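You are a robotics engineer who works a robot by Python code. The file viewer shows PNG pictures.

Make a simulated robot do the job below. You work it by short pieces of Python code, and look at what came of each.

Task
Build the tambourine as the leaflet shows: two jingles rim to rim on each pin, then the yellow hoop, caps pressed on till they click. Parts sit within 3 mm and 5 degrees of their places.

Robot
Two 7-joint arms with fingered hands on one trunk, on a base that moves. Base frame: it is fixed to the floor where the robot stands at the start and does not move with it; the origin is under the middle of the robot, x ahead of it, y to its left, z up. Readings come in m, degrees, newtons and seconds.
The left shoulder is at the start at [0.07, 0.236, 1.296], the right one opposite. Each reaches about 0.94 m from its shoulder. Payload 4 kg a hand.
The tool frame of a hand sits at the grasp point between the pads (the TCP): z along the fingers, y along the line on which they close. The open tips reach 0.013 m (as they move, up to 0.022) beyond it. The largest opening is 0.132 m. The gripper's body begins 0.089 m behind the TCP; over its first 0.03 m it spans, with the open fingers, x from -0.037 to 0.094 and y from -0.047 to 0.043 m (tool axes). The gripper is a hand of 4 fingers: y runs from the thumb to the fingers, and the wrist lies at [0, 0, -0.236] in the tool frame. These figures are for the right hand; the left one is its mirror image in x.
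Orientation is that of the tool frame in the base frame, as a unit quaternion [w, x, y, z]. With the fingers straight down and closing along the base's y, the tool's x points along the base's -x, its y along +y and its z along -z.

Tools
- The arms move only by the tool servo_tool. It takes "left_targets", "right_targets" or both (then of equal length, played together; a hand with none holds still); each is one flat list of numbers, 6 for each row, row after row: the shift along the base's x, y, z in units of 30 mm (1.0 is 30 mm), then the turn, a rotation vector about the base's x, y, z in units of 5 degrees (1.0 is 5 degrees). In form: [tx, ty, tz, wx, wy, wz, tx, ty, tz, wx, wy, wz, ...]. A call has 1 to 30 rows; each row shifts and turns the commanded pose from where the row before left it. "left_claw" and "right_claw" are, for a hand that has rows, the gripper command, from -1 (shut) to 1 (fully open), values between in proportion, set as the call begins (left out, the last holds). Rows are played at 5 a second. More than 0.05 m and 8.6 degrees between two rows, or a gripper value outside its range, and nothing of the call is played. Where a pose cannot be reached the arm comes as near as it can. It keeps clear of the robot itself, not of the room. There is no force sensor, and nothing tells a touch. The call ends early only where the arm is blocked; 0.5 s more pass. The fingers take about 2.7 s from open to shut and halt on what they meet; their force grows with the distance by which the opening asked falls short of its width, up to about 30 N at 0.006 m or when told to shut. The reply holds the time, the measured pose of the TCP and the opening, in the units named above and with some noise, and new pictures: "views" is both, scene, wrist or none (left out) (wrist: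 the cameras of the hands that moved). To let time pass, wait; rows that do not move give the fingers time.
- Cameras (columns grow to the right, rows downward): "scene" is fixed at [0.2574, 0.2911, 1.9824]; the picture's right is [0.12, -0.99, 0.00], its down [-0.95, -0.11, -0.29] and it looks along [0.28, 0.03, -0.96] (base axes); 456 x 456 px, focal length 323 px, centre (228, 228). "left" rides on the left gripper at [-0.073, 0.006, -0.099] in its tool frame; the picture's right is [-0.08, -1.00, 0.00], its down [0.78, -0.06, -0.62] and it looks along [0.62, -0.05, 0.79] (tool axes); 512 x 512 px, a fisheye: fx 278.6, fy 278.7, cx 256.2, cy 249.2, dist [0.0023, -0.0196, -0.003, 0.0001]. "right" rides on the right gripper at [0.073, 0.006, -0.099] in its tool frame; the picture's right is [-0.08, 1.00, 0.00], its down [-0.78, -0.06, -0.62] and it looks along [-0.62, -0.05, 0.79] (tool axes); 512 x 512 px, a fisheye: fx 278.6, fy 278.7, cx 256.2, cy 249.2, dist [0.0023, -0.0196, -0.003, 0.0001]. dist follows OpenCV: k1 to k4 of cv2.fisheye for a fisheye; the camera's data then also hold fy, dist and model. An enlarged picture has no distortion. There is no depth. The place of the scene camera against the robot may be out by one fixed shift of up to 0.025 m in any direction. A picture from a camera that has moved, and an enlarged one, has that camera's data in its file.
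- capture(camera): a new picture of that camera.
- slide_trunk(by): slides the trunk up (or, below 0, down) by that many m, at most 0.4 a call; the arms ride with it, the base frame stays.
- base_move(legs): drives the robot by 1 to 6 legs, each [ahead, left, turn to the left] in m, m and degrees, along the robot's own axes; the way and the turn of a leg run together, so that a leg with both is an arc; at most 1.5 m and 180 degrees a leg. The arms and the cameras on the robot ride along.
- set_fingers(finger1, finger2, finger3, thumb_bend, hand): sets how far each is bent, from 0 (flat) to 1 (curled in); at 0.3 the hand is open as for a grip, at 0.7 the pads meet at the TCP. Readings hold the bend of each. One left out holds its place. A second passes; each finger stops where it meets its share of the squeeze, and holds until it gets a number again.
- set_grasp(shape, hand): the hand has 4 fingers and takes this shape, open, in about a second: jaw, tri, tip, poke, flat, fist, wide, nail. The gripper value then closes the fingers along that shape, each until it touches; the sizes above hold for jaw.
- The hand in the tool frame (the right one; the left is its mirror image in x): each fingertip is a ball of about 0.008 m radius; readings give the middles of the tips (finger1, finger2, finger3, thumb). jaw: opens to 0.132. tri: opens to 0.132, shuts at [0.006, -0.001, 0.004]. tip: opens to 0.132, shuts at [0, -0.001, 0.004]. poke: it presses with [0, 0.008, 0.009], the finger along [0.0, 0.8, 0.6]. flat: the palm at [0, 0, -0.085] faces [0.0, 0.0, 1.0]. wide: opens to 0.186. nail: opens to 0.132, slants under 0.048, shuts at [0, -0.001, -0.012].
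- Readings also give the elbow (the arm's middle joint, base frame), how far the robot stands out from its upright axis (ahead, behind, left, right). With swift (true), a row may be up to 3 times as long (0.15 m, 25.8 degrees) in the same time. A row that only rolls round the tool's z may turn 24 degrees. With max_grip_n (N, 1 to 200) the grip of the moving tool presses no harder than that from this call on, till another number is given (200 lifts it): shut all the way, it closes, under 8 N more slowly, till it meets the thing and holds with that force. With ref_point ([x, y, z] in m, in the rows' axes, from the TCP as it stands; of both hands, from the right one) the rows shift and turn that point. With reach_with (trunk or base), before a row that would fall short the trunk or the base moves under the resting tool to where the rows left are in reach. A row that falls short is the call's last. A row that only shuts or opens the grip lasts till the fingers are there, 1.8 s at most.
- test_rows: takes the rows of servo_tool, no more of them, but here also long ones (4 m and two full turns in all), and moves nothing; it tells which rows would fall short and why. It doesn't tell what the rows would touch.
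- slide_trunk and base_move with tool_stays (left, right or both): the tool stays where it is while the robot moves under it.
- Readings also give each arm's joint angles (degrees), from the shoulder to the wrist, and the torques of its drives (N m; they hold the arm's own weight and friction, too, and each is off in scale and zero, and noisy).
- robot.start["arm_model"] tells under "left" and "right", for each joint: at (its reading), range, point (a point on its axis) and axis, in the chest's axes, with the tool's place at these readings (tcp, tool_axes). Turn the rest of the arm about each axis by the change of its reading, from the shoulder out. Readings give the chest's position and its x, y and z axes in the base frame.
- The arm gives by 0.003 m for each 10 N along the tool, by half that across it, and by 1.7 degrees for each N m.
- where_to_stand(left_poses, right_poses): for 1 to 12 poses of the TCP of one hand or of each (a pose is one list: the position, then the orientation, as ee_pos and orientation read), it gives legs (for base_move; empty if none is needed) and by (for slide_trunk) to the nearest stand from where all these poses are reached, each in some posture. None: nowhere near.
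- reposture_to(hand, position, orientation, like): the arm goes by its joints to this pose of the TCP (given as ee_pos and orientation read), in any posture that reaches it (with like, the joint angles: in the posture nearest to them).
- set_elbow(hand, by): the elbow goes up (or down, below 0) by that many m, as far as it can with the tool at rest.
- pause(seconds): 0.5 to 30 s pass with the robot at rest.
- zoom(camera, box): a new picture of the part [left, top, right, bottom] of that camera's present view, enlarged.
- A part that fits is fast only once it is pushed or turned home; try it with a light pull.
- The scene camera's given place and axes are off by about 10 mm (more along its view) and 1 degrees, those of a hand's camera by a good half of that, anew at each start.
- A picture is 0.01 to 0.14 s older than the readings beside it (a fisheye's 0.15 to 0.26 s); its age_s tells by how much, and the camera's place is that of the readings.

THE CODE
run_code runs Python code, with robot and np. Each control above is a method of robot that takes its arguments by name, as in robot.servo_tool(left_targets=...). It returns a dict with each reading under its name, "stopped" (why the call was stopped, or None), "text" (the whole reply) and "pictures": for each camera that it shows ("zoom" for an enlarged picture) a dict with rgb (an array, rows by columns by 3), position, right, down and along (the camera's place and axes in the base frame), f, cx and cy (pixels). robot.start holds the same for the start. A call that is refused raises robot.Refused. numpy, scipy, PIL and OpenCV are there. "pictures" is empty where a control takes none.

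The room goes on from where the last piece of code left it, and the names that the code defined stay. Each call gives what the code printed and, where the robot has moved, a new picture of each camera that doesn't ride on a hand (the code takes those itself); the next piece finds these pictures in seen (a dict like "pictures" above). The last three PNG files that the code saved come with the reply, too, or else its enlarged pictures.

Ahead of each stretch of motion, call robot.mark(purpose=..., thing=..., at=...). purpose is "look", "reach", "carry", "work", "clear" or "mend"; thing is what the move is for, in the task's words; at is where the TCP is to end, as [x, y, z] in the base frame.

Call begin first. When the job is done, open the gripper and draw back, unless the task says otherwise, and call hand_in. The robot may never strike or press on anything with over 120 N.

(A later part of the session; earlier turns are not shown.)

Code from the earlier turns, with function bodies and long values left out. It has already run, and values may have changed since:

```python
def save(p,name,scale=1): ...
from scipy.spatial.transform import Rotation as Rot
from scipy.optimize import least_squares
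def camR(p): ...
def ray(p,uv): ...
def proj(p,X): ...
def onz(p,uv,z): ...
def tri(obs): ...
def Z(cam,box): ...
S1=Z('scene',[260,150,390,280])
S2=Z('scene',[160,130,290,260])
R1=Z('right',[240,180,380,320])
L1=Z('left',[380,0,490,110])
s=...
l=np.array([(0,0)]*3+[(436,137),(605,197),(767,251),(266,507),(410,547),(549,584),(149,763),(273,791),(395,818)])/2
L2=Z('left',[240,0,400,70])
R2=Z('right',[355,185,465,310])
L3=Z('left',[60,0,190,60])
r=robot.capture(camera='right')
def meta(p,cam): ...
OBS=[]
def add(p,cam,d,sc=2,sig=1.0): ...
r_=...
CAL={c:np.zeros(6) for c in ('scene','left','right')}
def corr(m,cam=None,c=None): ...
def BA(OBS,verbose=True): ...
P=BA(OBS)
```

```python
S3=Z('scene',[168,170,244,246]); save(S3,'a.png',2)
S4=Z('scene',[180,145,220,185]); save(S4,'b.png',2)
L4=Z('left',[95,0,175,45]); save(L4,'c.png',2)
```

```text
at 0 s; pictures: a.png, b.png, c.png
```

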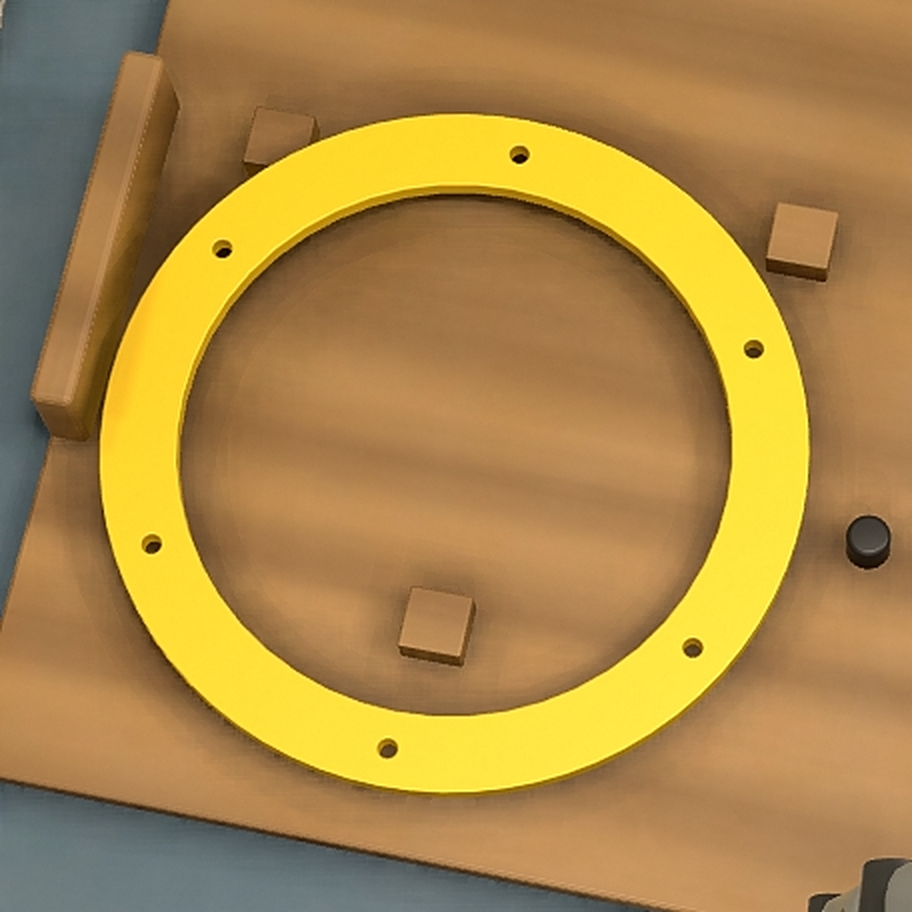

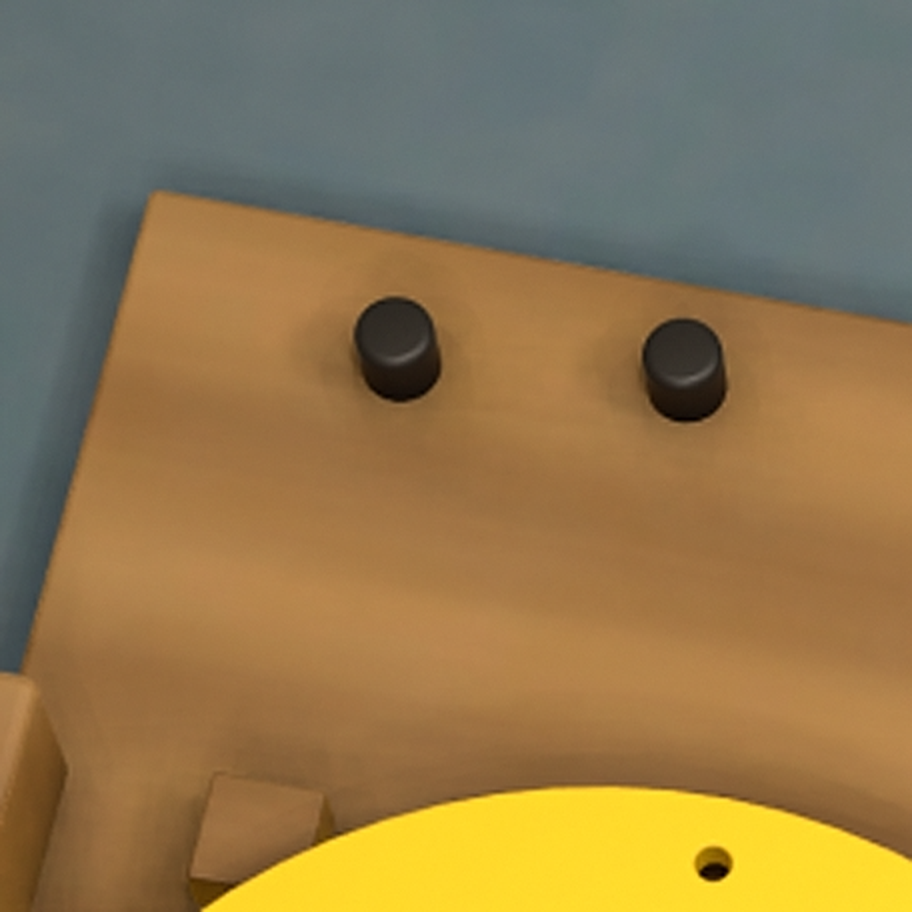

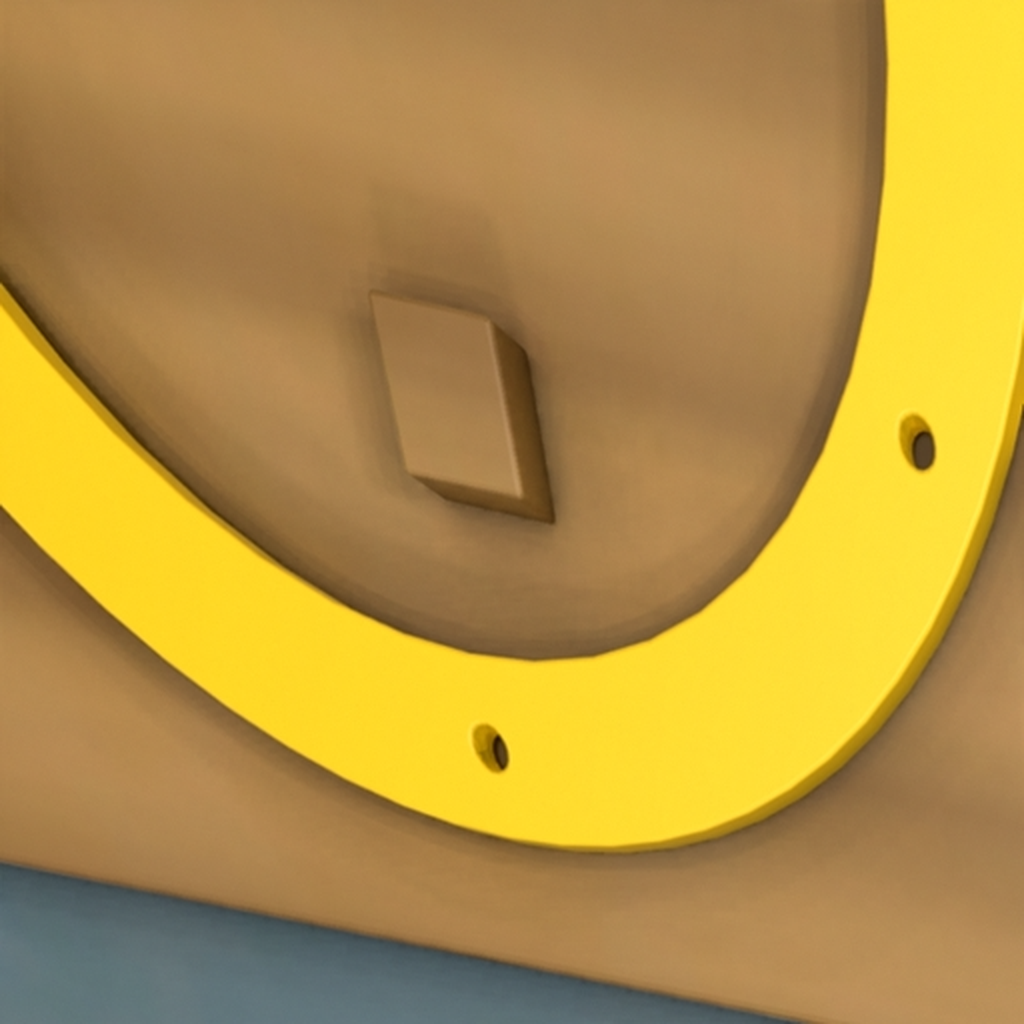

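```python
from scipy.ndimage import map_coordinates, gaussian_filter
def circ(c,r,n=(0,0),N=72,a=None):
    a=np.linspace(0,2*np.pi,N,endpoint=False) if a is None else a
    R=Rot.from_rotvec([n[0],n[1],0]).as_matrix()
    return np.asarray(c)+ (np.stack([np.cos(a),np.sin(a),0*a],1)*r)@R.T
def feat(p,kind):
    key='_f'+kind
    if key not in p:
        im=np.asarray(p['rgb']).astype(float); R,G,B=im[...,0],im[...,1],im[...,2]; S=R+G+B+30
        f={'gold':(G-B)/S*4+S/1500,'yellow':(G-B)/S*4,'teal':(G-R)/S*4,'dark':-S/300,'bright':S/300}[kind]
        p[key]=gaussian_filter(f,0.8)
    return p[key]
def edges(p,X,X2,kind,w,sign=1,thr=0.012):
    # X on the edge, X2 slightly outside; the feature falls outward if sign=1
    u=proj(p,X); t=np.roll(u,-1,0)-np.roll(u,1,0); n=np.stack([t[:,1],-t[:,0]],1); n/=np.linalg.norm(n,axis=1,keepdims=True)
    n*=np.sign(np.sum(n*(proj(p,X2)-u),1))[:,None]
    s=np.arange(-w,w+.01,.25); pts=u[:,None]+n[:,None]*s[None,:,None]; F=feat(p,kind)
    v=map_coordinates(F,[pts[...,1]-.5,pts[...,0]-.5],order=1,mode='nearest'); g=-sign*np.gradient(v,.25,axis=1)
    g=gaussian_filter(g,(0,2)); i=g.argmax(1); k=np.arange(len(u))
    ok=(g[k,i]>thr)&(i>0)&(i<len(s)-1)&(u.min(1)>w+1)&(u[:,0]<F.shape[1]-w-1)&(u[:,1]<F.shape[0]-w-1)
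    return pts[k,i],n,ok
def fit_circle(views,c,r,kind,n=(0,0),free='xyzr',ws=(8,4,2.5),sign=1,N=90,amask=None):
    x=np.r_[c,r,n].astype(float); idx=['xyzrab'.index(ch) for ch in free]
    for w in ws:
        E=[edges(p,circ(x[:3],x[3],x[4:],N),circ(x[:3],x[3]*1.05,x[4:],N),kind,w,sign) for p in views]
        if amask is not None: E=[(e,nn,ok&m) for (e,nn,ok),m in zip(E,amask)]
        def f(y):
            xx=x.copy(); xx[idx]=y; X=circ(xx[:3],xx[3],xx[4:],N)
            return np.concatenate([np.sum((proj(p,X)-e)*nn,1)[ok] for p,(e,nn,ok) in zip(views,E)])
        sol=least_squares(f,x[idx],loss='cauchy',f_scale=0.5,x_scale=[0.001 if i<4 else 0.02 for i in idx]); x[idx]=sol.x
    return x,np.median(np.abs(sol.fun)),len(sol.fun)
def C(p,cam):
    q=corr(p,cam); q['cam']=cam; return q
V=[C(S1,'scene'),C(R1,'right'),C(L1,'left')]
DOME=[1,0,1,0,1,0,1,0,0,0,1,1]
for i in range(12):
    c=P[f'j{i}'].copy(); c[2]=0.846
    print(i,DOME[i],*fit_circle(V,c,0.022,'gold'))
cR=C(robot.capture(camera='right')['pictures']['right'],'right')
print('legs',onz(cR,np.array([(650,200),(255,213),(672,278),(680,205)])/2,0))
print('table edge',onz(cR,np.array([(512,272),(750,285),(200,300)])/2,0.81))
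print('base',onz(cR,np.array([(520,100),(640,95),(420,25),(715,20)])/2,0.1))
cS=C(robot.start['pictures']['scene'],'scene')
print('caps',onz(C(S2,'scene'),np.array([(262,206),(351,213),(752,338),(564,592)])/2,0.848))
print('holes',onz(C(S3,'scene'),np.array([(519,155),(753,349),(693,648),(388,748),(151,544),(222,249)])/2,0.848))
```

```text
0 1 [0.7737 0.0103 0.8472 0.0223 0.     0.    ] 0.24643126125139403 179
1 0 [ 0.7689 -0.0544  0.8508  0.0223  0.      0.    ] 0.22061187035319674 174
2 1 [ 0.7638 -0.1192  0.8474  0.0222  0.      0.    ] 0.25393964344401776 180
3 0 [0.6995 0.0162 0.8503 0.0222 0.     0.    ] 0.27367669876937184 260
4 1 [ 0.6942 -0.0485  0.8464  0.022   0.      0.    ] 0.2700459326335214 260
5 0 [ 0.6892 -0.1135  0.851   0.0224  0.      0.    ] 0.45344376783098506 237
6 1 [0.6249 0.0219 0.847  0.0223 0.     0.    ] 0.2554099603859312 270
7 0 [ 0.6197 -0.0428  0.8508  0.0223  0.      0.    ] 0.28277657408190365 267
8 0 [ 0.6144 -0.1078  0.8515  0.0223  0.      0.    ] 0.3421615279164504 251
9 0 [0.5501 0.0276 0.851  0.0224 0.     0.    ] 0.25482279884030234 266
10 1 [ 0.545  -0.0373  0.8477  0.0223  0.      0.    ] 0.2526780719752036 187
11 1 [ 0.5398 -0.102   0.8482  0.0222  0.      0.    ] 0.24779000557084785 180
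legs [[ 0.4896  0.1672  0.    ]
 [ 0.4164 -0.7216  0.    ]
 [ 0.6749  0.2212  0.    ]
 [ 0.4995  0.236   0.    ]]
table edge [[ 0.4346 -0.1267  0.81  ]
 [ 0.4486  0.07    0.81  ]
 [ 0.4176 -0.4003  0.81  ]]
base [[ 0.2608 -0.1013  0.1   ]
 [ 0.2532  0.1297  0.1   ]
 [ 0.0751 -0.2755  0.1   ]
 [ 0.0684  0.2923  0.1   ]]
caps [[0.8441 0.5121 0.848 ]
 [0.8456 0.463  0.848 ]
 [0.7972 0.2389 0.848 ]
 [0.6427 0.3222 0.848 ]]
holes [[0.7532 0.4452 0.848 ]
 [0.6976 0.3645 0.848 ]
 [0.6    0.3705 0.848 ]
 [0.5579 0.4572 0.848 ]
 [0.6128 0.5385 0.848 ]
 [0.7108 0.5326 0.848 ]]
at 0 s; pictures: none, as the robot has not moved
```

```python
R0=Rot.from_quat([0,1,0,0])  # xyzw of [0,0,1,0]
def Ryaw(d): return Rot.from_euler('z',d,degrees=True)*R0
def q_(R): x=R.as_quat(); return [float(x[3]),float(x[0]),float(x[1]),float(x[2])]
def R_(q): return Rot.from_quat([q[1],q[2],q[3],q[0]])
def pose(p,y): return [float(v) for v in p]+q_(Ryaw(y))
rp=[pose((0.764,-0.119,0.86),40),pose((0.54,-0.102,0.86),40),pose((0.614,-0.108,0.86),75),pose((0.695,0.247,0.86),0),pose((0.5995,0.254,0.86),30),pose((0.737,0.16,0.86),55),pose((0.827,0.139,0.85),30),pose((0.797,0.239,0.85),30)]
lp=[pose((0.844,0.512,0.85),120),pose((0.643,0.322,0.85),120),pose((0.75,0.45,0.85),90),pose((0.737,0.16,0.86),90),pose((0.695,0.247,0.88),120)]
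print(robot.where_to_stand(right_poses=rp)['text'])
print(robot.where_to_stand(left_poses=lp)['text'])
print(robot.where_to_stand(left_poses=lp,right_poses=rp)['text'])
AM=robot.start['arm_model']
for h in AM:
    pt=np.array(AM[h]['point']); print(h,np.linalg.norm(pt[3]-pt[1]),np.linalg.norm(pt[5]-pt[3]))
```

```text
legs: [[0.15, 0.15, 0.0], [0.0, 0.0, 30.0]]
by: 0.0
legs: [[0.15, 0.15, 0.0], [0.0, 0.0, -30.0]]
by: -0.1
legs: [[0.15, 0.225, 0.0]]
by: -0.2
left 0.3487597167105169 0.32953324566726194
right 0.3487250636246268 0.30081811780542744
at 0 s; pictures: scene
```

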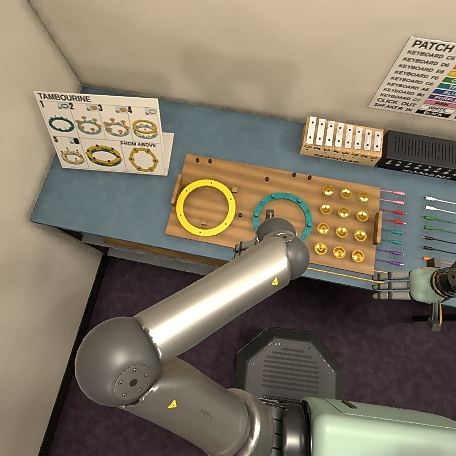

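```python
def FK(h,q):
    m=AM[h]; R=np.eye(3); t=np.zeros(3); pts=[]; axs=[]
    for i in range(7):
        a=np.array(m['axis'][i]); a=a/np.linalg.norm(a); p=np.array(m['point'][i])
        pts.append(R@p+t); axs.append(R@a)
        Ri=Rot.from_rotvec(a*np.radians(q[i]-m['at'][i])).as_matrix()
        t=R@(p-Ri@p)+t; R=R@Ri
    return R@np.array(m['tcp'])+t, R@np.array(m['tool_axes']).T, np.array(pts), np.array(axs)
def IK(h,p,R,q0,it=60):
    rg=np.array(AM[h]['range']); q=np.array(q0,float); mid=rg.mean(1); half=(rg[:,1]-rg[:,0])/2
    for k in range(it):
        x,Rx,pts,axs=FK(h,q); e=np.r_[p-x,Rot.from_matrix(R@Rx.T).as_rotvec()*0.3]
        J=np.r_[np.cross(axs,x-pts).T,axs.T*0.3]; Jp=J.T@np.linalg.inv(J@J.T+1e-4*np.eye(6))
        g=-((q-mid)/half)**7*0.15*(k<it-10)
        dq=Jp@e+(np.eye(7)-Jp@J)@g; dq*=min(1,0.3/np.abs(dq).max()); q=np.clip(q+np.degrees(dq),rg[:,0],rg[:,1])
    return q,np.linalg.norm(e),np.min(np.minimum(q-rg[:,0],rg[:,1]-q))
for stand in [(0.15,0.15,-0.1,0),(0.15,0.2,-0.15,0),(0.16,0.18,-0.2,0),(0.16,0.18,-0.1,0)]:
    ch=np.array([stand[0]+0.004,stand[1],1.296+stand[2]]); print(stand)
    for h,ps in (('right',rp),('left',lp)):
        for ps_ in ps:
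            q,e,mg=IK(h,np.array(ps_[:3])-ch,R_(ps_[3:]).as_matrix(),AM[h]['at'])
            print('  ',h,ps_[:2],np.round(q),round(e,4),round(mg),np.round(FK(h,q)[2][3]+ch,2))
```

```text
(0.15, 0.15, -0.1, 0)
   right [0.764, -0.119] [ 103.   33. -118.   77.  -71.   15.    4.] 0.0 13 [ 0.52 -0.25  1.25]
   right [0.54, -0.102] [ 109.   54. -118.  131.  -73.   -0.   34.] 0.0 11 [ 0.44 -0.35  1.26]
   right [0.614, -0.108] [ 108.   49. -118.  116.  -72.    4.  -10.] 0.0 12 [ 0.46 -0.33  1.26]
   right [0.695, 0.247] [ 102.  -11. -115.   66.  -69.   22.   79.] 0.0 12 [0.55 0.01 1.25]
   right [0.5995, 0.254] [ 105.   -8. -112.   89.  -66.   15.   67.] 0.0 15 [ 0.55 -0.01  1.27]
   right [0.737, 0.16] [ 102.   -0. -117.   69.  -68.   21.   16.] 0.0 16 [ 0.56 -0.06  1.25]
   right [0.827, 0.139] [  96.  -15. -137.   31.  -65.   43.   24.] 0.0 8 [0.55 0.03 1.21]
   right [0.797, 0.239] [  98.  -23. -147.   32.  -51.   54.   45.] 0.0334 0 [0.53 0.07 1.21]
   left [0.844, 0.512] [-66. 147.  26.  57. -43.  43. -15.] 0.1323 0 [0.5  0.56 1.29]
   left [0.643, 0.322] [-66. 147.  52. 110. -59.  10.  16.] 0.026 0 [0.51 0.55 1.3 ]
   left [0.75, 0.45] [-66. 147.  40.  84. -54.  23. -39.] 0.0133 0 [0.51 0.56 1.3 ]
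   left [0.737, 0.16] [-66. 147.  61.  87. -62.  17. -11.] 0.2502 0 [0.51 0.55 1.31]
   left [0.695, 0.247] [-66. 147.  61.  97. -65.  15.  15.] 0.1223 0 [0.51 0.55 1.31]
(0.15, 0.2, -0.15, 0)
   right [0.764, -0.119] [ 110.   37. -122.   77.  -74.   20.   -1.] 0.0 10 [ 0.5  -0.22  1.23]
   right [0.54, -0.102] [ 121.   63. -122.  132.  -78.    8.   26.] 0.0 6 [ 0.38 -0.33  1.23]
   right [0.614, -0.108] [ 118.   55. -122.  116.  -76.   10.  -17.] 0.0 8 [ 0.42 -0.31  1.24]
   right [0.695, 0.247] [ 110.   -3. -116.   78.  -67.   25.   81.] 0.0 17 [0.55 0.01 1.25]
   right [0.5995, 0.254] [ 113.    1. -112.  100.  -64.   20.   69.] 0.0 20 [ 0.54 -0.01  1.27]
   right [0.737, 0.16] [ 109.    7. -119.   78.  -68.   24.   16.] 0.0 16 [ 0.55 -0.05  1.25]
   right [0.827, 0.139] [ 102.   -5. -127.   43.  -72.   36.   19.] 0.0 12 [0.56 0.02 1.2 ]
   right [0.797, 0.239] [ 103.  -16. -130.   40.  -69.   41.   29.] 0.0 7 [0.54 0.08 1.2 ]
   left [0.844, 0.512] [-66. 147.  37.  58. -58.  40. -20.] 0.1284 0 [0.51 0.61 1.25]
   left [0.643, 0.322] [-66. 147.  63. 109. -68.  14.  20.] 0.0517 0 [0.51 0.6  1.26]
   left [0.75, 0.45] [-66. 147.  50.  86. -64.  23. -37.] 0.0238 0 [0.51 0.6  1.25]
   left [0.737, 0.16] [-66. 147.  67.  85. -68.  20.  -9.] 0.2824 0 [0.51 0.6  1.26]
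   left [0.695, 0.247] [-66. 147.  69.  95. -73.  18.  18.] 0.1563 0 [0.51 0.6  1.26]
(0.16, 0.18, -0.2, 0)
   right [0.764, -0.119] [ 118.   35. -126.   82.  -75.   25.    3.] 0.0 9 [ 0.5  -0.23  1.22]
   right [0.54, -0.102] [ 132.   59. -123.  136.  -78.   17.   32.] 0.0 6 [ 0.39 -0.34  1.22]
   right [0.614, -0.108] [ 128.   53. -124.  120.  -77.   17.  -12.] 0.0 7 [ 0.42 -0.32  1.22]
   right [0.695, 0.247] [ 117.   -5. -116.   78.  -67.   32.   84.] 0.0 17 [0.54 0.   1.24]
   right [0.5995, 0.254] [ 121.   -2. -111.   99.  -64.   27.   72.] 0.0 20 [ 0.53 -0.02  1.26]
   right [0.737, 0.16] [ 116.    5. -119.   79.  -68.   31.   19.] 0.0 16 [ 0.55 -0.06  1.24]
   right [0.827, 0.139] [ 109.   -6. -129.   47.  -72.   41.   23.] 0.0 12 [0.56 0.01 1.19]
   right [0.797, 0.239] [ 110.  -19. -133.   43.  -68.   48.   34.] 0.0 4 [0.54 0.08 1.19]
   left [0.844, 0.512] [-66. 147.  41.  56. -68.  40. -28.] 0.1021 0 [0.52 0.59 1.2 ]
   left [0.643, 0.322] [-60. 147.  62. 113. -69.  20.  20.] 0.0216 0 [0.5  0.58 1.24]
   left [0.75, 0.45] [-58. 147.  47.  89. -66.  28. -38.] 0.0079 0 [0.5  0.59 1.24]
   left [0.737, 0.16] [-66. 147.  72.  86. -75.  22. -12.] 0.2438 0 [0.51 0.58 1.21]
   left [0.695, 0.247] [-66. 147.  74.  96. -79.  21.  16.] 0.1171 0 [0.51 0.58 1.21]
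(0.16, 0.18, -0.1, 0)
   right [0.764, -0.119] [ 103.   37. -118.   80.  -72.   14.    2.] 0.0 12 [ 0.52 -0.24  1.25]
   right [0.54, -0.102] [ 109.   61. -119.  133.  -75.   -1.   30.] 0.0 9 [ 0.42 -0.35  1.25]
   right [0.614, -0.108] [ 108.   54. -119.  117.  -73.    3.  -14.] 0.0 11 [ 0.45 -0.32  1.25]
   right [0.695, 0.247] [ 103.   -5. -115.   75.  -68.   19.   82.] 0.0 16 [0.57 0.   1.26]
   right [0.5995, 0.254] [ 106.   -3. -113.   97.  -65.   13.   69.] 0.0 19 [ 0.57 -0.01  1.28]
   right [0.737, 0.16] [ 103.    5. -117.   77.  -68.   18.   17.] 0.0 16 [ 0.57 -0.06  1.26]
   right [0.827, 0.139] [  96.   -6. -123.   41.  -72.   29.   20.] 0.0 12 [0.57 0.01 1.22]
   right [0.797, 0.239] [  97.  -19. -129.   36.  -68.   37.   30.] 0.0 4 [0.55 0.08 1.21]
   left [0.844, 0.512] [-66. 147.  32.  61. -49.  38. -15.] 0.1242 0 [0.52 0.59 1.3 ]
   left [0.643, 0.322] [-66. 147.  55. 111. -60.   9.  20.] 0.0536 0 [0.52 0.58 1.31]
   left [0.75, 0.45] [-66. 147.  43.  88. -56.  21. -35.] 0.0219 0 [0.52 0.59 1.3 ]
   left [0.737, 0.16] [-66. 147.  63.  89. -63.  16.  -8.] 0.2735 0 [0.52 0.58 1.31]
   left [0.695, 0.247] [-66. 147.  63.  98. -66.  15.  19.] 0.1471 0 [0.52 0.58 1.31]
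at 0 s; pictures: none, as the robot has not moved
```

```python
for stand in [(0.16,0.16,-0.12,0),(0.16,0.12,-0.12,0)]:
    ch=np.array([stand[0]+0.004,stand[1],1.296+stand[2]]); print(stand)
    for yw in (-90,90,180,135):
      for p_ in [(0.844,0.512,0.85),(0.643,0.322,0.85),(0.75,0.45,0.85),(0.66,0.54,0.85),(0.56,0.45,0.85),(0.737,0.16,0.86),(0.64,0.26,0.86),(0.545,0.17,0.86)]:
        best=None
        for j7 in (-100,0,100):
            q,e,mg=IK('left',np.array(p_)-ch,Ryaw(yw).as_matrix(),[110,30,-115,90,-70,20,j7])
            if best is None or (e<1e-3 and (best[1]>1e-3 or mg>best[2])): best=(q,e,mg)
        q,e,mg=best
        print('  ',yw,p_[:2],np.round(q),round(e,4),round(mg),np.round(FK('left',q)[2][3]+ch,2))
```

```text
(0.16, 0.16, -0.12, 0)
   -90 (0.844, 0.512) [  98.   24. -122.   42.  -75.   26.  109.] 0.0 9 [0.56 0.51 1.21]
   -90 (0.643, 0.322) [ 104.   35. -112.  111.  -73.    6.  165.] 0.0 7 [0.53 0.57 1.24]
   -90 (0.75, 0.45) [ 104.   39. -117.   84.  -73.   13.  135.] 0.0 11 [0.51 0.59 1.23]
   -90 (0.66, 0.54) [ 109.   60. -119.  102.  -76.    7.  131.] 0.0 8 [0.42 0.68 1.23]
   -90 (0.56, 0.45) [ 110.   61. -118.  129.  -76.    2.  156.] 0.0 8 [0.42 0.68 1.23]
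   -90 (0.737, 0.16) [ 101.    4. -109.   73.  -75.   16.  159.] 0.0 9 [0.57 0.39 1.23]
   -90 (0.64, 0.26) [ 104.   26. -109.  108.  -74.    8.  172.] 0.0 0 [0.55 0.52 1.25]
   -90 (0.545, 0.17) [ 118.    7. -120.  120.  -55.   12. -161.] 0.0 11 [0.55 0.41 1.33]
   90 (0.844, 0.512) [  98.   24. -124.   43.  -74.   27.  -70.] 0.0 10 [0.56 0.51 1.21]
   90 (0.643, 0.322) [ 108.   33. -117.  111.  -69.    8.  -14.] 0.0 15 [0.52 0.56 1.26]
   90 (0.75, 0.45) [ 105.   38. -119.   85.  -72.   14.  -45.] 0.0 12 [0.51 0.59 1.24]
   90 (0.66, 0.54) [ 110.   60. -120.  102.  -76.    7.  -49.] 0.0 8 [0.42 0.68 1.23]
   90 (0.56, 0.45) [ 112.   60. -120.  129.  -75.    2.  -24.] 0.0 9 [0.42 0.68 1.23]
   90 (0.737, 0.16) [ 105.    2. -118.   75.  -68.   22.  -17.] 0.0 16 [0.57 0.38 1.26]
   90 (0.64, 0.26) [ 110.   24. -116.  109.  -67.   11.   -6.] 0.0 17 [0.54 0.51 1.27]
   90 (0.545, 0.17) [ 111.   10. -113.  120.  -63.    9.   17.] 0.0 21 [0.56 0.43 1.29]
   180 (0.844, 0.512) [  98.   24. -123.   43.  -75.   27.   20.] 0.0 9 [0.56 0.51 1.21]
   180 (0.643, 0.322) [ 108.   33. -117.  111.  -69.    8.   76.] 0.0 15 [0.52 0.56 1.26]
   180 (0.75, 0.45) [ 105.   39. -119.   85.  -72.   14.   45.] 0.0 12 [0.51 0.59 1.24]
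   180 (0.66, 0.54) [ 110.   60. -120.  102.  -76.    7.   41.] 0.0 8 [0.42 0.68 1.23]
   180 (0.56, 0.45) [ 112.   60. -119.  129.  -75.    2.   66.] 0.0 9 [0.42 0.68 1.23]
   180 (0.737, 0.16) [ 105.    2. -117.   75.  -68.   22.   73.] 0.0 16 [0.57 0.38 1.26]
   180 (0.64, 0.26) [ 109.   24. -116.  109.  -67.   11.   84.] 0.0 17 [0.54 0.51 1.27]
   180 (0.545, 0.17) [ 111.   10. -112.  119.  -64.    9.  107.] 0.0 20 [0.56 0.43 1.29]
   135 (0.844, 0.512) [  98.   24. -123.   43.  -75.   27.  -25.] 0.0 9 [0.56 0.51 1.21]
   135 (0.643, 0.322) [ 108.   33. -117.  111.  -69.    8.   31.] 0.0 15 [0.52 0.56 1.26]
   135 (0.75, 0.45) [ 105.   39. -119.   85.  -72.   14.    0.] 0.0 12 [0.51 0.59 1.24]
   135 (0.66, 0.54) [ 110.   60. -120.  102.  -76.    7.   -4.] 0.0 8 [0.42 0.68 1.23]
   135 (0.56, 0.45) [ 112.   60. -120.  129.  -75.    2.   21.] 0.0 9 [0.42 0.68 1.23]
   135 (0.737, 0.16) [ 105.    2. -117.   75.  -68.   22.   28.] 0.0 16 [0.57 0.38 1.26]
   135 (0.64, 0.26) [ 110.   24. -116.  109.  -67.   11.   39.] 0.0 17 [0.54 0.51 1.27]
   135 (0.545, 0.17) [ 111.   10. -113.  120.  -64.    9.   62.] 0.0 20 [0.56 0.43 1.29]
(0.16, 0.12, -0.12, 0)
   -90 (0.844, 0.512) [  97.   24. -125.   35.  -76.   29.  103.] 0.0 8 [0.56 0.47 1.2 ]
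   -90 (0.643, 0.322) [ 106.   40. -114.  112.  -73.    6.  160.] 0.0 11 [0.51 0.56 1.24]
   -90 (0.75, 0.45) [ 104.   42. -118.   82.  -74.   13.  129.] 0.0 10 [0.5  0.57 1.23]
   -90 (0.66, 0.54) [ 109.   63. -119.   98.  -77.    7.  124.] 0.0 7 [0.41 0.65 1.22]
   -90 (0.56, 0.45) [ 111.   67. -119.  127.  -78.    1.  148.] 0.0 6 [0.39 0.66 1.22]
   -90 (0.737, 0.16) [ 101.   10. -110.   78.  -75.   15.  158.] 0.0 9 [0.57 0.39 1.24]
   -90 (0.64, 0.26) [ 105.   32. -111.  111.  -73.    8.  168.] 0.0 4 [0.53 0.51 1.25]
   -90 (0.545, 0.17) [ 117.   14. -120.  125.  -57.   10. -164.] 0.0 8 [0.54 0.41 1.32]
   90 (0.844, 0.512) [  97.   24. -126.   36.  -75.   30.  -76.] 0.0 9 [0.56 0.48 1.2 ]
   90 (0.643, 0.322) [ 109.   39. -118.  112.  -70.    7.  -19.] 0.0 14 [0.51 0.55 1.26]
   90 (0.75, 0.45) [ 105.   42. -119.   83.  -73.   14.  -50.] 0.0 11 [0.5  0.57 1.24]
   90 (0.66, 0.54) [ 110.   63. -120.   98.  -77.    7.  -56.] 0.0 7 [0.41 0.65 1.22]
   90 (0.56, 0.45) [ 112.   67. -120.  127.  -78.    2.  -32.] 0.0 6 [0.39 0.66 1.22]
   90 (0.737, 0.16) [ 106.    8. -118.   80.  -68.   20.  -18.] 0.0 16 [0.57 0.38 1.26]
   90 (0.64, 0.26) [ 110.   30. -117.  112.  -68.   10.  -11.] 0.0 16 [0.53 0.5  1.27]
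   90 (0.545, 0.17) [ 111.   17. -114.  124.  -65.    8.   14.] 0.0 19 [0.55 0.43 1.29]
   180 (0.844, 0.512) [  97.   24. -126.   36.  -75.   30.   13.] 0.0 9 [0.56 0.48 1.2 ]
   180 (0.643, 0.322) [ 109.   39. -118.  112.  -70.    7.   71.] 0.0 14 [0.51 0.55 1.25]
   180 (0.75, 0.45) [ 105.   42. -119.   83.  -73.   14.   40.] 0.0 11 [0.5  0.57 1.24]
   180 (0.66, 0.54) [ 110.   63. -120.   98.  -77.    7.   34.] 0.0 7 [0.41 0.65 1.22]
   180 (0.56, 0.45) [ 112.   67. -120.  127.  -78.    2.   58.] 0.0 6 [0.39 0.66 1.22]
   180 (0.737, 0.16) [ 106.    8. -117.   80.  -68.   20.   72.] 0.0 16 [0.57 0.38 1.26]
   180 (0.64, 0.26) [ 110.   30. -117.  112.  -68.   10.   79.] 0.0 16 [0.53 0.5  1.27]
   180 (0.545, 0.17) [ 111.   17. -113.  124.  -65.    8.  104.] 0.0 19 [0.55 0.43 1.29]
   135 (0.844, 0.512) [  97.   24. -126.   36.  -75.   30.  -32.] 0.0 9 [0.56 0.48 1.2 ]
   135 (0.643, 0.322) [ 109.   39. -118.  112.  -70.    7.   26.] 0.0 14 [0.51 0.55 1.25]
   135 (0.75, 0.45) [ 105.   42. -119.   83.  -73.   14.   -5.] 0.0 11 [0.5  0.57 1.24]
   135 (0.66, 0.54) [ 110.   63. -120.   98.  -77.    7.  -11.] 0.0 7 [0.41 0.65 1.22]
   135 (0.56, 0.45) [ 112.   67. -120.  127.  -78.    2.   13.] 0.0 6 [0.39 0.66 1.22]
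   135 (0.737, 0.16) [ 106.    8. -117.   80.  -68.   20.   27.] 0.0 16 [0.57 0.38 1.26]
   135 (0.64, 0.26) [ 110.   30. -117.  112.  -68.   10.   34.] 0.0 16 [0.53 0.5  1.27]
   135 (0.545, 0.17) [ 111.   17. -114.  124.  -65.    8.   59.] 0.0 19 [0.55 0.43 1.29]
at 0 s; pictures: none, as the robot has not moved
```

```python
R5=Z('right',[200,0,440,190]); save(R5,'a.png',2)
S5=Z('scene',[90,220,350,400]); save(S5,'b.png',2)
```

```text
at 0 s; pictures: a.png, b.png
```

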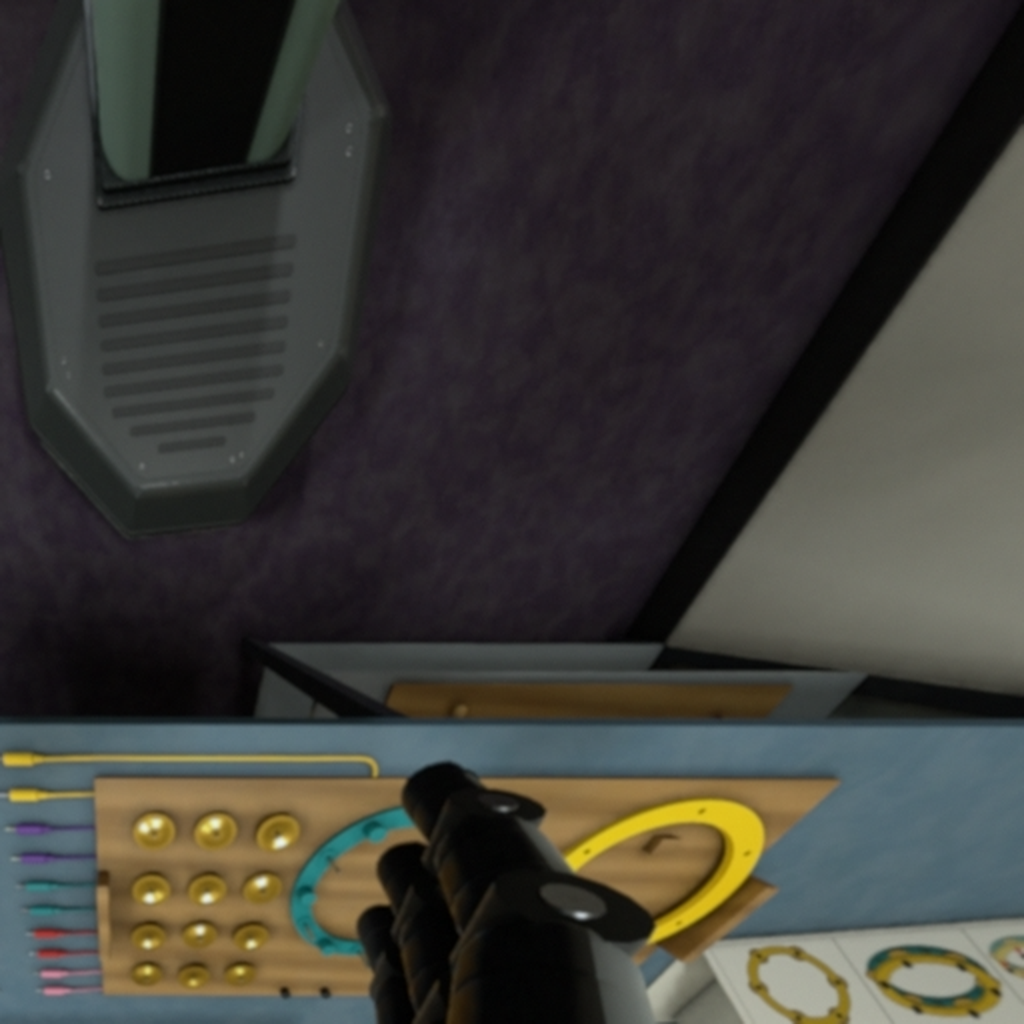

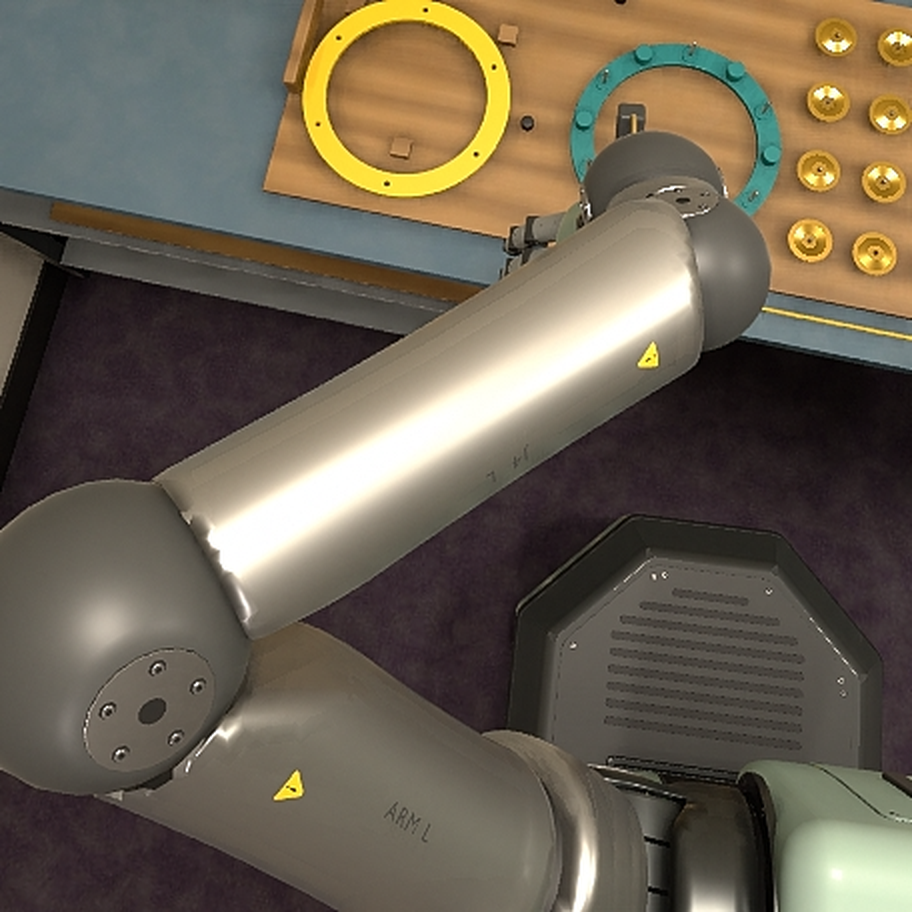

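```python
c5=C(R5,'right')
print('leg foot, cabinet foot',onz(c5,np.array([(247,640),(275,644),(662,644)])/2,0))
print('wall foot',onz(c5,np.array([(625,640),(1010,0)])/2,0))
print('base',onz(c5,np.array([(128,537),(243,520)])/2,0.08))
print('scene: cabinet foot',onz(C(S5,'scene'),np.array([(68,277),(395,335)])/2,0))
print('scene: base',onz(C(S5,'scene'),np.array([(630,515),(780,533)])/2,0.08))
```

```text
leg foot, cabinet foot [[0.4817 0.1808 0.    ]
 [0.4959 0.2526 0.    ]
 [0.5694 1.2298 0.    ]]
wall foot [[ 0.5533  1.1309  0.    ]
 [-0.2122  1.1629  0.    ]]
base [[ 0.2658 -0.1065  0.08  ]
 [ 0.2573  0.1312  0.08  ]]
scene: cabinet foot [[0.5388 1.1121 0.    ]
 [0.5092 0.5219 0.    ]]
scene: base [[ 0.2633  0.0996  0.08  ]
 [ 0.2661 -0.1373  0.08  ]]
at 0 s; pictures: none, as the robot has not moved
```

```python
def brief(r):
    for h in ('left','right'):
        if h+'_ee_pos' in r: print(h,np.array(r[h+'_ee_pos']),'rv',np.round((R_(r[h+'_orientation'])*R0.inv()).as_rotvec(degrees=True),2),'gap',r[h+'_finger_gap'],'q',r[h+'_joint angles'])
    print('t',r.get('t'),'stopped',r['stopped'])
robot.mark(purpose='reach',thing='the tray with the tambourine parts',at=[0.66,0.44,1.0])
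r=robot.reposture_to(hand='left',position=[0.51,0.28,1.13],orientation=q_(Ryaw(90)),like=[108,45,-118,105,-72,10,-40])
print(r['text'])
```

```text
t: 7.2
left_ee_pos: [0.5098, 0.2796, 1.1307]
left_orientation: [-0.001, -0.707, 0.707, -0.001]
left_finger_gap: 0.1318
left_shape: jaw
left_bend: [0.3, 0.3, 0.3, 0.3]
left_fingertips: [[-0.0236, 0.0742, 0.0048], [-0.0003, 0.0738, 0.0046], [0.0235, 0.074, 0.0047], [0.0005, -0.0764, 0.0036]]
left_joint angles: [135.7, 42.7, -128.3, 106.8, -76.5, 29.1, -33.6]
left_joint torques: [17.66, -3.42, 10.73, -2.11, -0.07, -0.06, 0.19]
left_elbow: [0.2757, 0.453, 1.4805]
right_ee_pos: [0.3933, -0.1186, 1.1421]
right_orientation: [-0.001, -0.001, 1.0, 0.0]
right_finger_gap: 0.1321
right_shape: jaw
right_bend: [0.3, 0.3, 0.3, 0.3]
right_fingertips: [[0.0232, 0.0737, 0.0051], [-0.0005, 0.0739, 0.0054], [-0.0241, 0.0747, 0.0055], [0.0001, -0.0743, 0.0042]]
right_joint angles: [122.9, 33.8, -95.1, 127.7, -83.6, 29.6, 94.3]
right_joint torques: [14.47, -1.6, 7.4, -2.5, 0.11, 0.1, 0.1]
right_elbow: [0.3299, -0.4048, 1.4603]
trunk travel left (down, up): [-0.775, 0.165]
robot x, y, heading: [-0.0002, -0.002, 0.1]
stands out: [0.598, 0.288, 0.537, 0.469]
chest position: [0.0049, 0.0001, 1.2963]
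chest axes: [[1.0, 0.0, -0.0033], [0.0, 1.0, -0.0005], [0.0033, 0.0005, 1.0]]
at 7 s; pictures: scene
```

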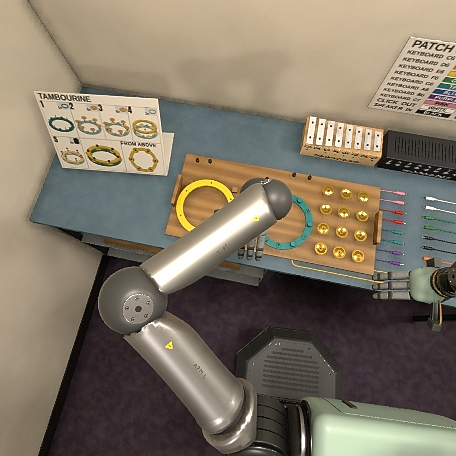

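```python
def cap(cam):
    p=robot.capture(camera=cam)['pictures'][cam]; p['cam']=cam; return p
def zoom_at(cam,X,rad,full=None,minpx=40):
    full=full or cap(cam); c=corr(full,cam); X=np.array(X,float)
    u=proj(c,circ(X,rad,N=24)); u=np.r_[u,proj(c,X+[0,0,rad*0.4]),proj(c,X-[0,0,rad*0.4])]
    lo,hi=u.min(0),u.max(0); m=(lo+hi)/2; s=max((hi-lo).max(),minpx)/2; W=full['rgb'].shape[0]
    s=min(s,W/2); m=np.clip(m,s,W-s)
    p=Z(cam,np.clip(np.round([m[0]-s,m[1]-s,m[0]+s,m[1]+s]),0,W)); p['cam']=cam; return p
VIEWS={}
f=cap('left'); 
VIEWS['L_a']=[zoom_at('left',[0.641,0.168,0.85],0.12,f),zoom_at('left',[0.66,-0.045,0.85],0.15,f),zoom_at('left',[0.655,0.451,0.85],0.125,f)]
for p,n in zip(VIEWS['L_a'],'abc'): save(p,n+'.png',2)
VIEWS['L_0']=[dict(L1,cam='left'),dict(L2,cam='left'),dict(L3,cam='left'),dict(L4,cam='left')]
VIEWS['R_0']=[dict(R1,cam='right'),dict(R2,cam='right'),dict(R5,cam='right')]
VIEWS['S_0']=[dict(S1,cam='scene'),dict(S2,cam='scene'),dict(S3,cam='scene')]
```

```text
at 7 s; pictures: a.png, b.png, c.png
```

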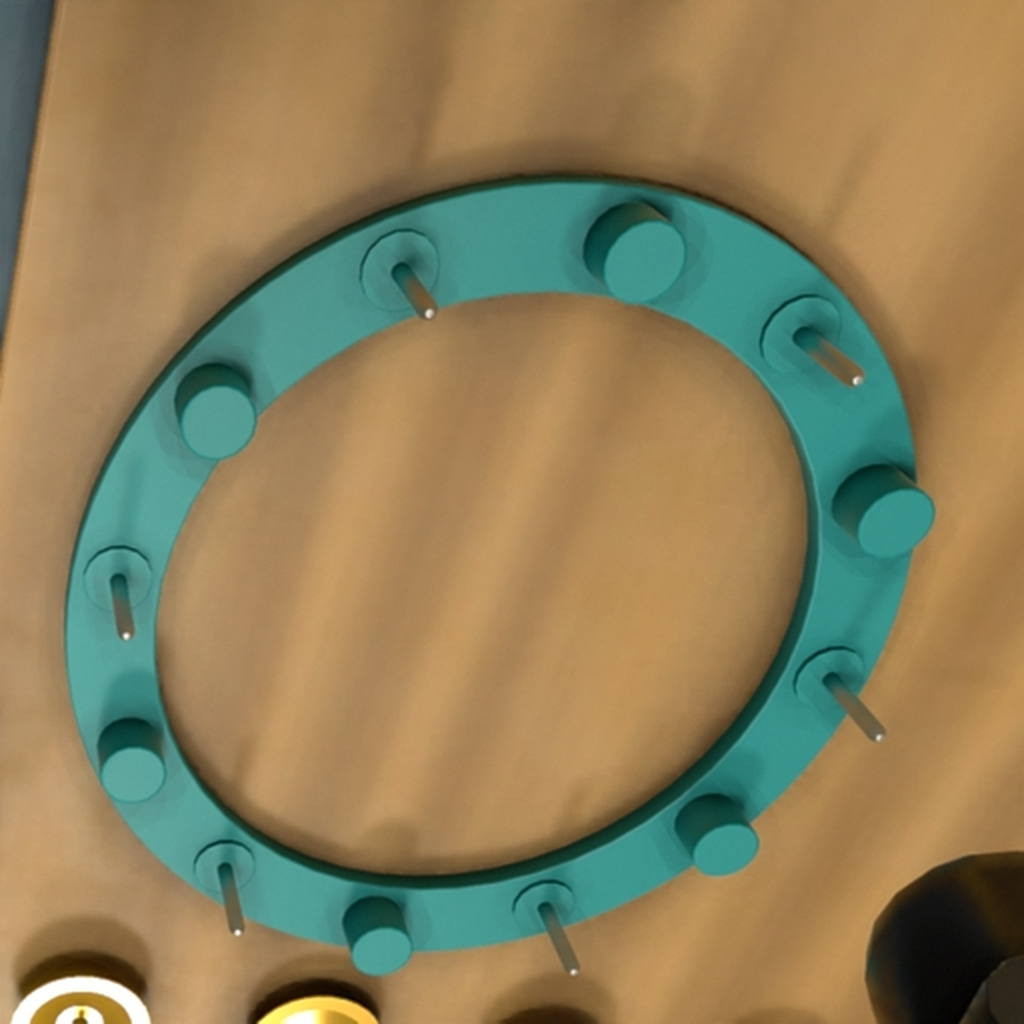

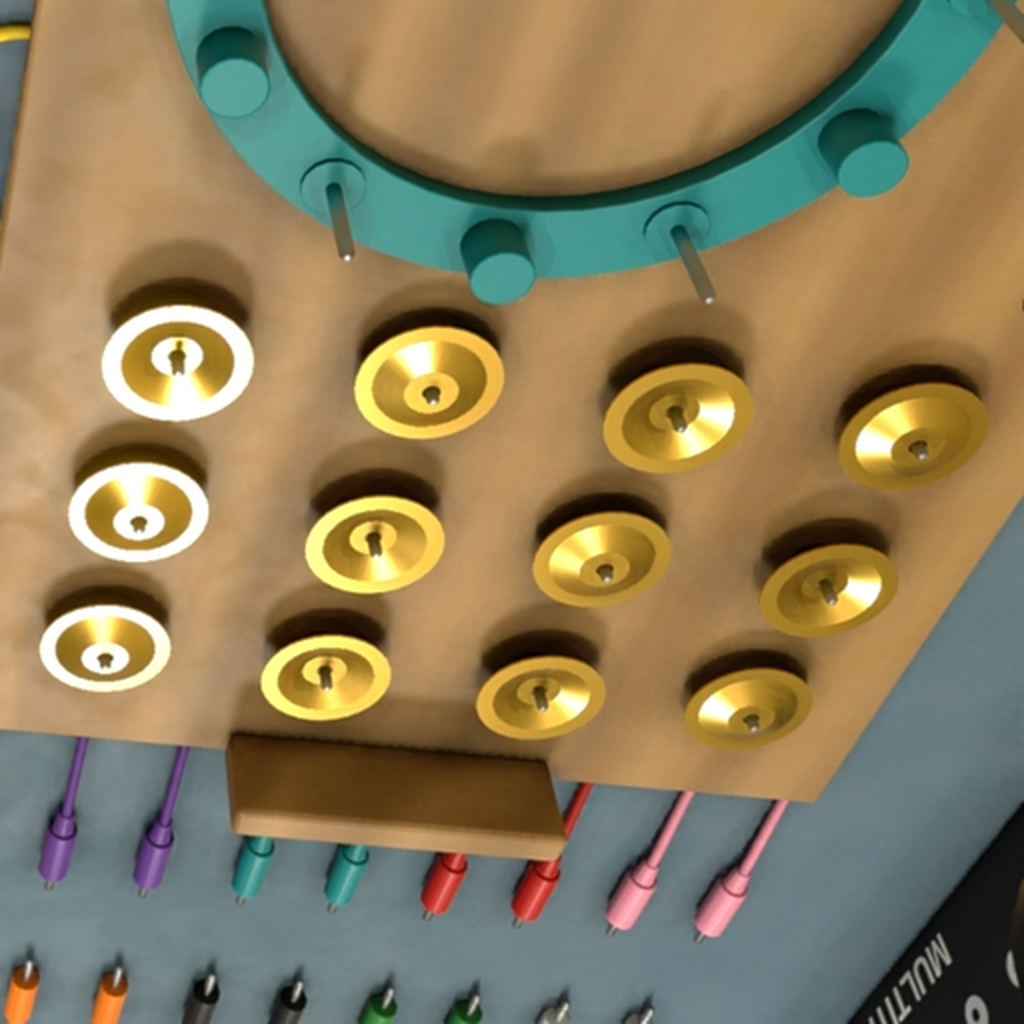

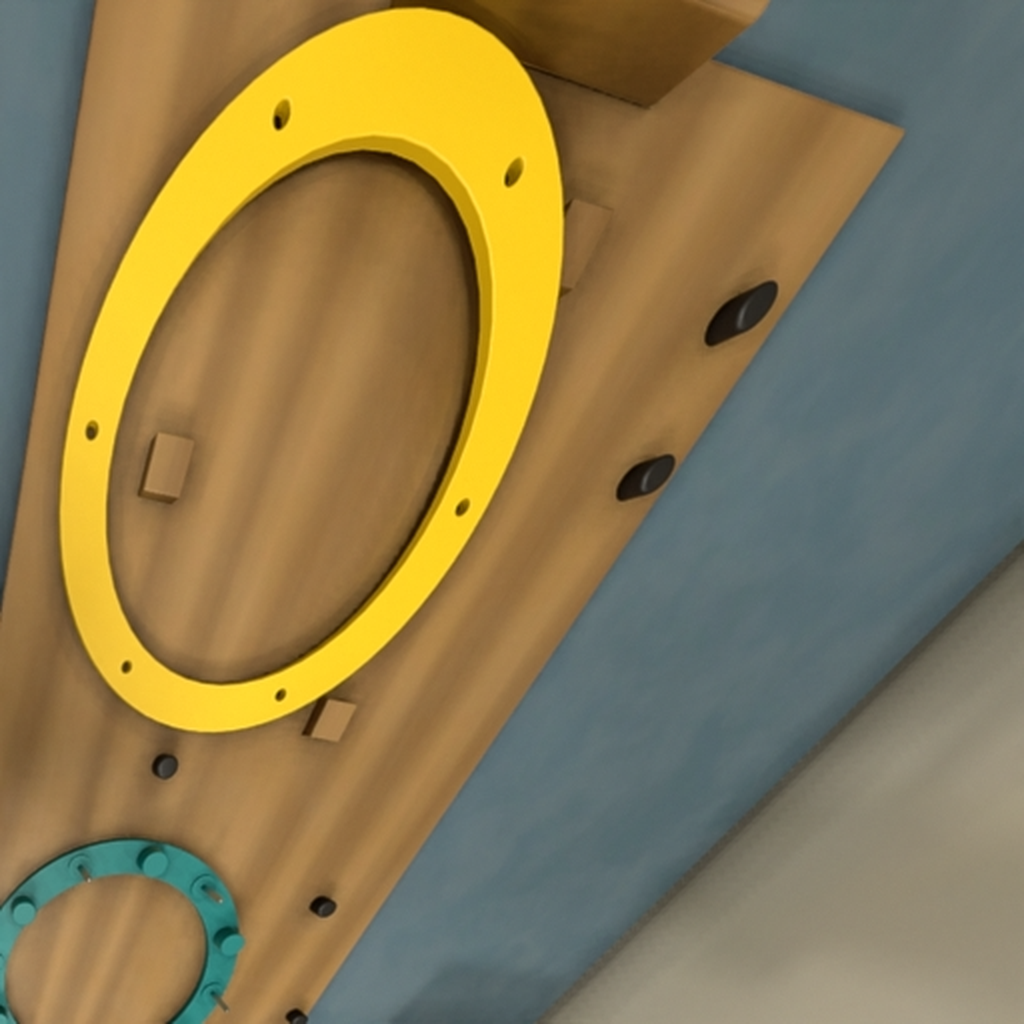

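```python
a,b,c=VIEWS['L_a']
add(a,'left',dict(Et=(429,313),Eb=(400,271),Dt=(857,380),Db=(802,337),Ct=(879,737),Cb=(830,680),Bt=(573,970),Bb=(544,907),At=(237,930),Ab=(225,869),Ft=(126,635),Fb=(118,580)))
add(b,'left',dict(j9=(179,371),j6=(433,397),j3=(682,427),j0=(921,452),j10=(139,527),j7=(376,551),j4=(606,575),j1=(831,600),j11=(106,663),j8=(326,685),j5=(544,705),j2=(753,724),tFR=(815,801)))
add(c,'left',dict(h4=(281,114),h5=(514,172),h0=(462,507),h1=(280,695),h2=(126,667),h3=(91,430),tFL=(905,130),c0=(759,304),c1=(657,471),c2=(325,908),c3=(167,767)))
add(S2,'scene',dict(tFL=(187,165),c0=(262,206),c1=(351,213),c2=(752,338),c3=(564,592),h0=(360,371),h5=(186,426),Dt=(721,496),Db=(716,516)))
OBS=[o for o in OBS if not (o[1]=='Et' and o[0]['cam']=='scene')]
P=BA(OBS)
for k,v in P.items(): print(k,v)
robot.mark(purpose='reach',thing='the tray with the tambourine parts',at=[0.543,0.04,1.02])
r=robot.base_move(legs=[[0.15,0.16,0]]); brief(r); print(r['robot x, y, heading'],r['chest position'])
print(meta(r['pictures']['scene'],'scene'))
```

```text
rms 0.3486607044839757 max 1.455449809791304 {'scene': array([-0.0101, -0.0168, -0.0013, -0.0118, -0.013 ,  0.0169]), 'left': array([ 0.0049, -0.0023,  0.0057, -0.0036, -0.0024, -0.0029]), 'right': array([-0.0023, -0.0048, -0.0029, -0.0022,  0.0022,  0.0021])}
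j0 [0.7809 0.009  0.8513]
j1 [ 0.7754 -0.0565  0.852 ]
j2 [ 0.7704 -0.1216  0.8517]
j3 [0.7062 0.0147 0.8513]
j4 [ 0.7007 -0.0505  0.8513]
j5 [ 0.6959 -0.1163  0.8509]
j6 [0.6309 0.021  0.8509]
j7 [ 0.6257 -0.0445  0.851 ]
j8 [ 0.6202 -0.1098  0.8518]
j9 [0.5556 0.0271 0.8515]
j10 [ 0.5502 -0.0383  0.851 ]
j11 [ 0.5451 -0.1038  0.8514]
At [0.5915 0.0885 0.8741]
Ab [0.5917 0.0883 0.8447]
Et [0.6058 0.2561 0.8721]
Eb [0.6052 0.2563 0.8414]
Ft [0.5502 0.1756 0.8721]
Fb [0.55   0.1755 0.8415]
Bt [0.6886 0.0808 0.8741]
Bb [0.6885 0.0806 0.8445]
Ct [0.7439 0.1607 0.8737]
Cb [0.744  0.1604 0.844 ]
c5 [0.8295 0.08   0.844 ]
c4 [0.8348 0.1389 0.8435]
tNR [ 0.4865 -0.1643  0.8301]
tFR [ 0.8206 -0.1882  0.834 ]
tNL [0.5444 0.5877 0.8373]
h1 [0.7048 0.3663 0.8428]
h2 [0.607  0.3727 0.8433]
h3 [0.5645 0.4606 0.8422]
h4 [0.6181 0.5398 0.8503]
Dt [0.701  0.2494 0.876 ]
Db [0.7007 0.2493 0.8468]
h5 [0.7162 0.5342 0.8511]
h0 [0.7585 0.4465 0.8509]
tFL [0.8795 0.5625 0.8326]
c0 [0.8523 0.5149 0.8451]
c1 [0.8546 0.4664 0.8432]
c2 [0.8073 0.2386 0.8392]
c3 [0.65   0.3237 0.8418]
left [0.6623 0.4408 1.1292] rv [-0.13  0.25 90.08] gap 0.1318 q [135.8, 42.8, -128.3, 106.9, -76.5, 29.1, -33.6]
right [0.5457 0.0427 1.1435] rv [-0.11  0.23  0.11] gap 0.1321 q [122.9, 33.8, -95.1, 127.7, -83.6, 29.6, 94.4]
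t 9.5 stopped None
[0.1488, 0.1636, 0.2] [0.1552, 0.1611, 1.297]
{'position': array([0.2574, 0.2911, 1.9824]), 'right': array([ 0.1182, -0.993 ,  0.    ]), 'down': array([-0.9515, -0.1133, -0.2862]), 'along': array([ 0.2842,  0.0338, -0.9582]), 'f': 322.7, 'cx': 228.0, 'cy': 228.0, 'age_s': 0.026, 'cam': 'scene'}
at 10 s; pictures: scene
```

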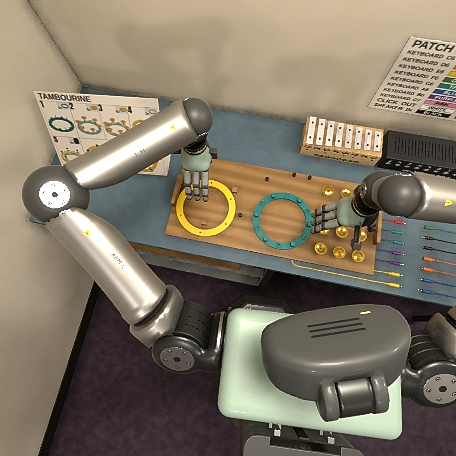

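```python
HC=np.array([0.647,0.1685,0.845])
fl=cap('left'); fr=cap('right'); fs=cap('scene')
VIEWS['L_b']=[zoom_at('left',HC,0.12,fl),zoom_at('left',[0.66,-0.045,0.85],0.15,fl),zoom_at('left',[0.66,0.453,0.85],0.125,fl)]
VIEWS['R_b']=[zoom_at('right',HC,0.12,fr),zoom_at('right',[0.66,-0.045,0.85],0.15,fr)]
VIEWS['S_0'].append(zoom_at('scene',HC,0.125,fs))
save(VIEWS['R_b'][0],'a.png',2); save(VIEWS['R_b'][1],'b.png',2); save(VIEWS['L_b'][0],'c.png',2)
```

```text
at 10 s; pictures: a.png, b.png, c.png
```

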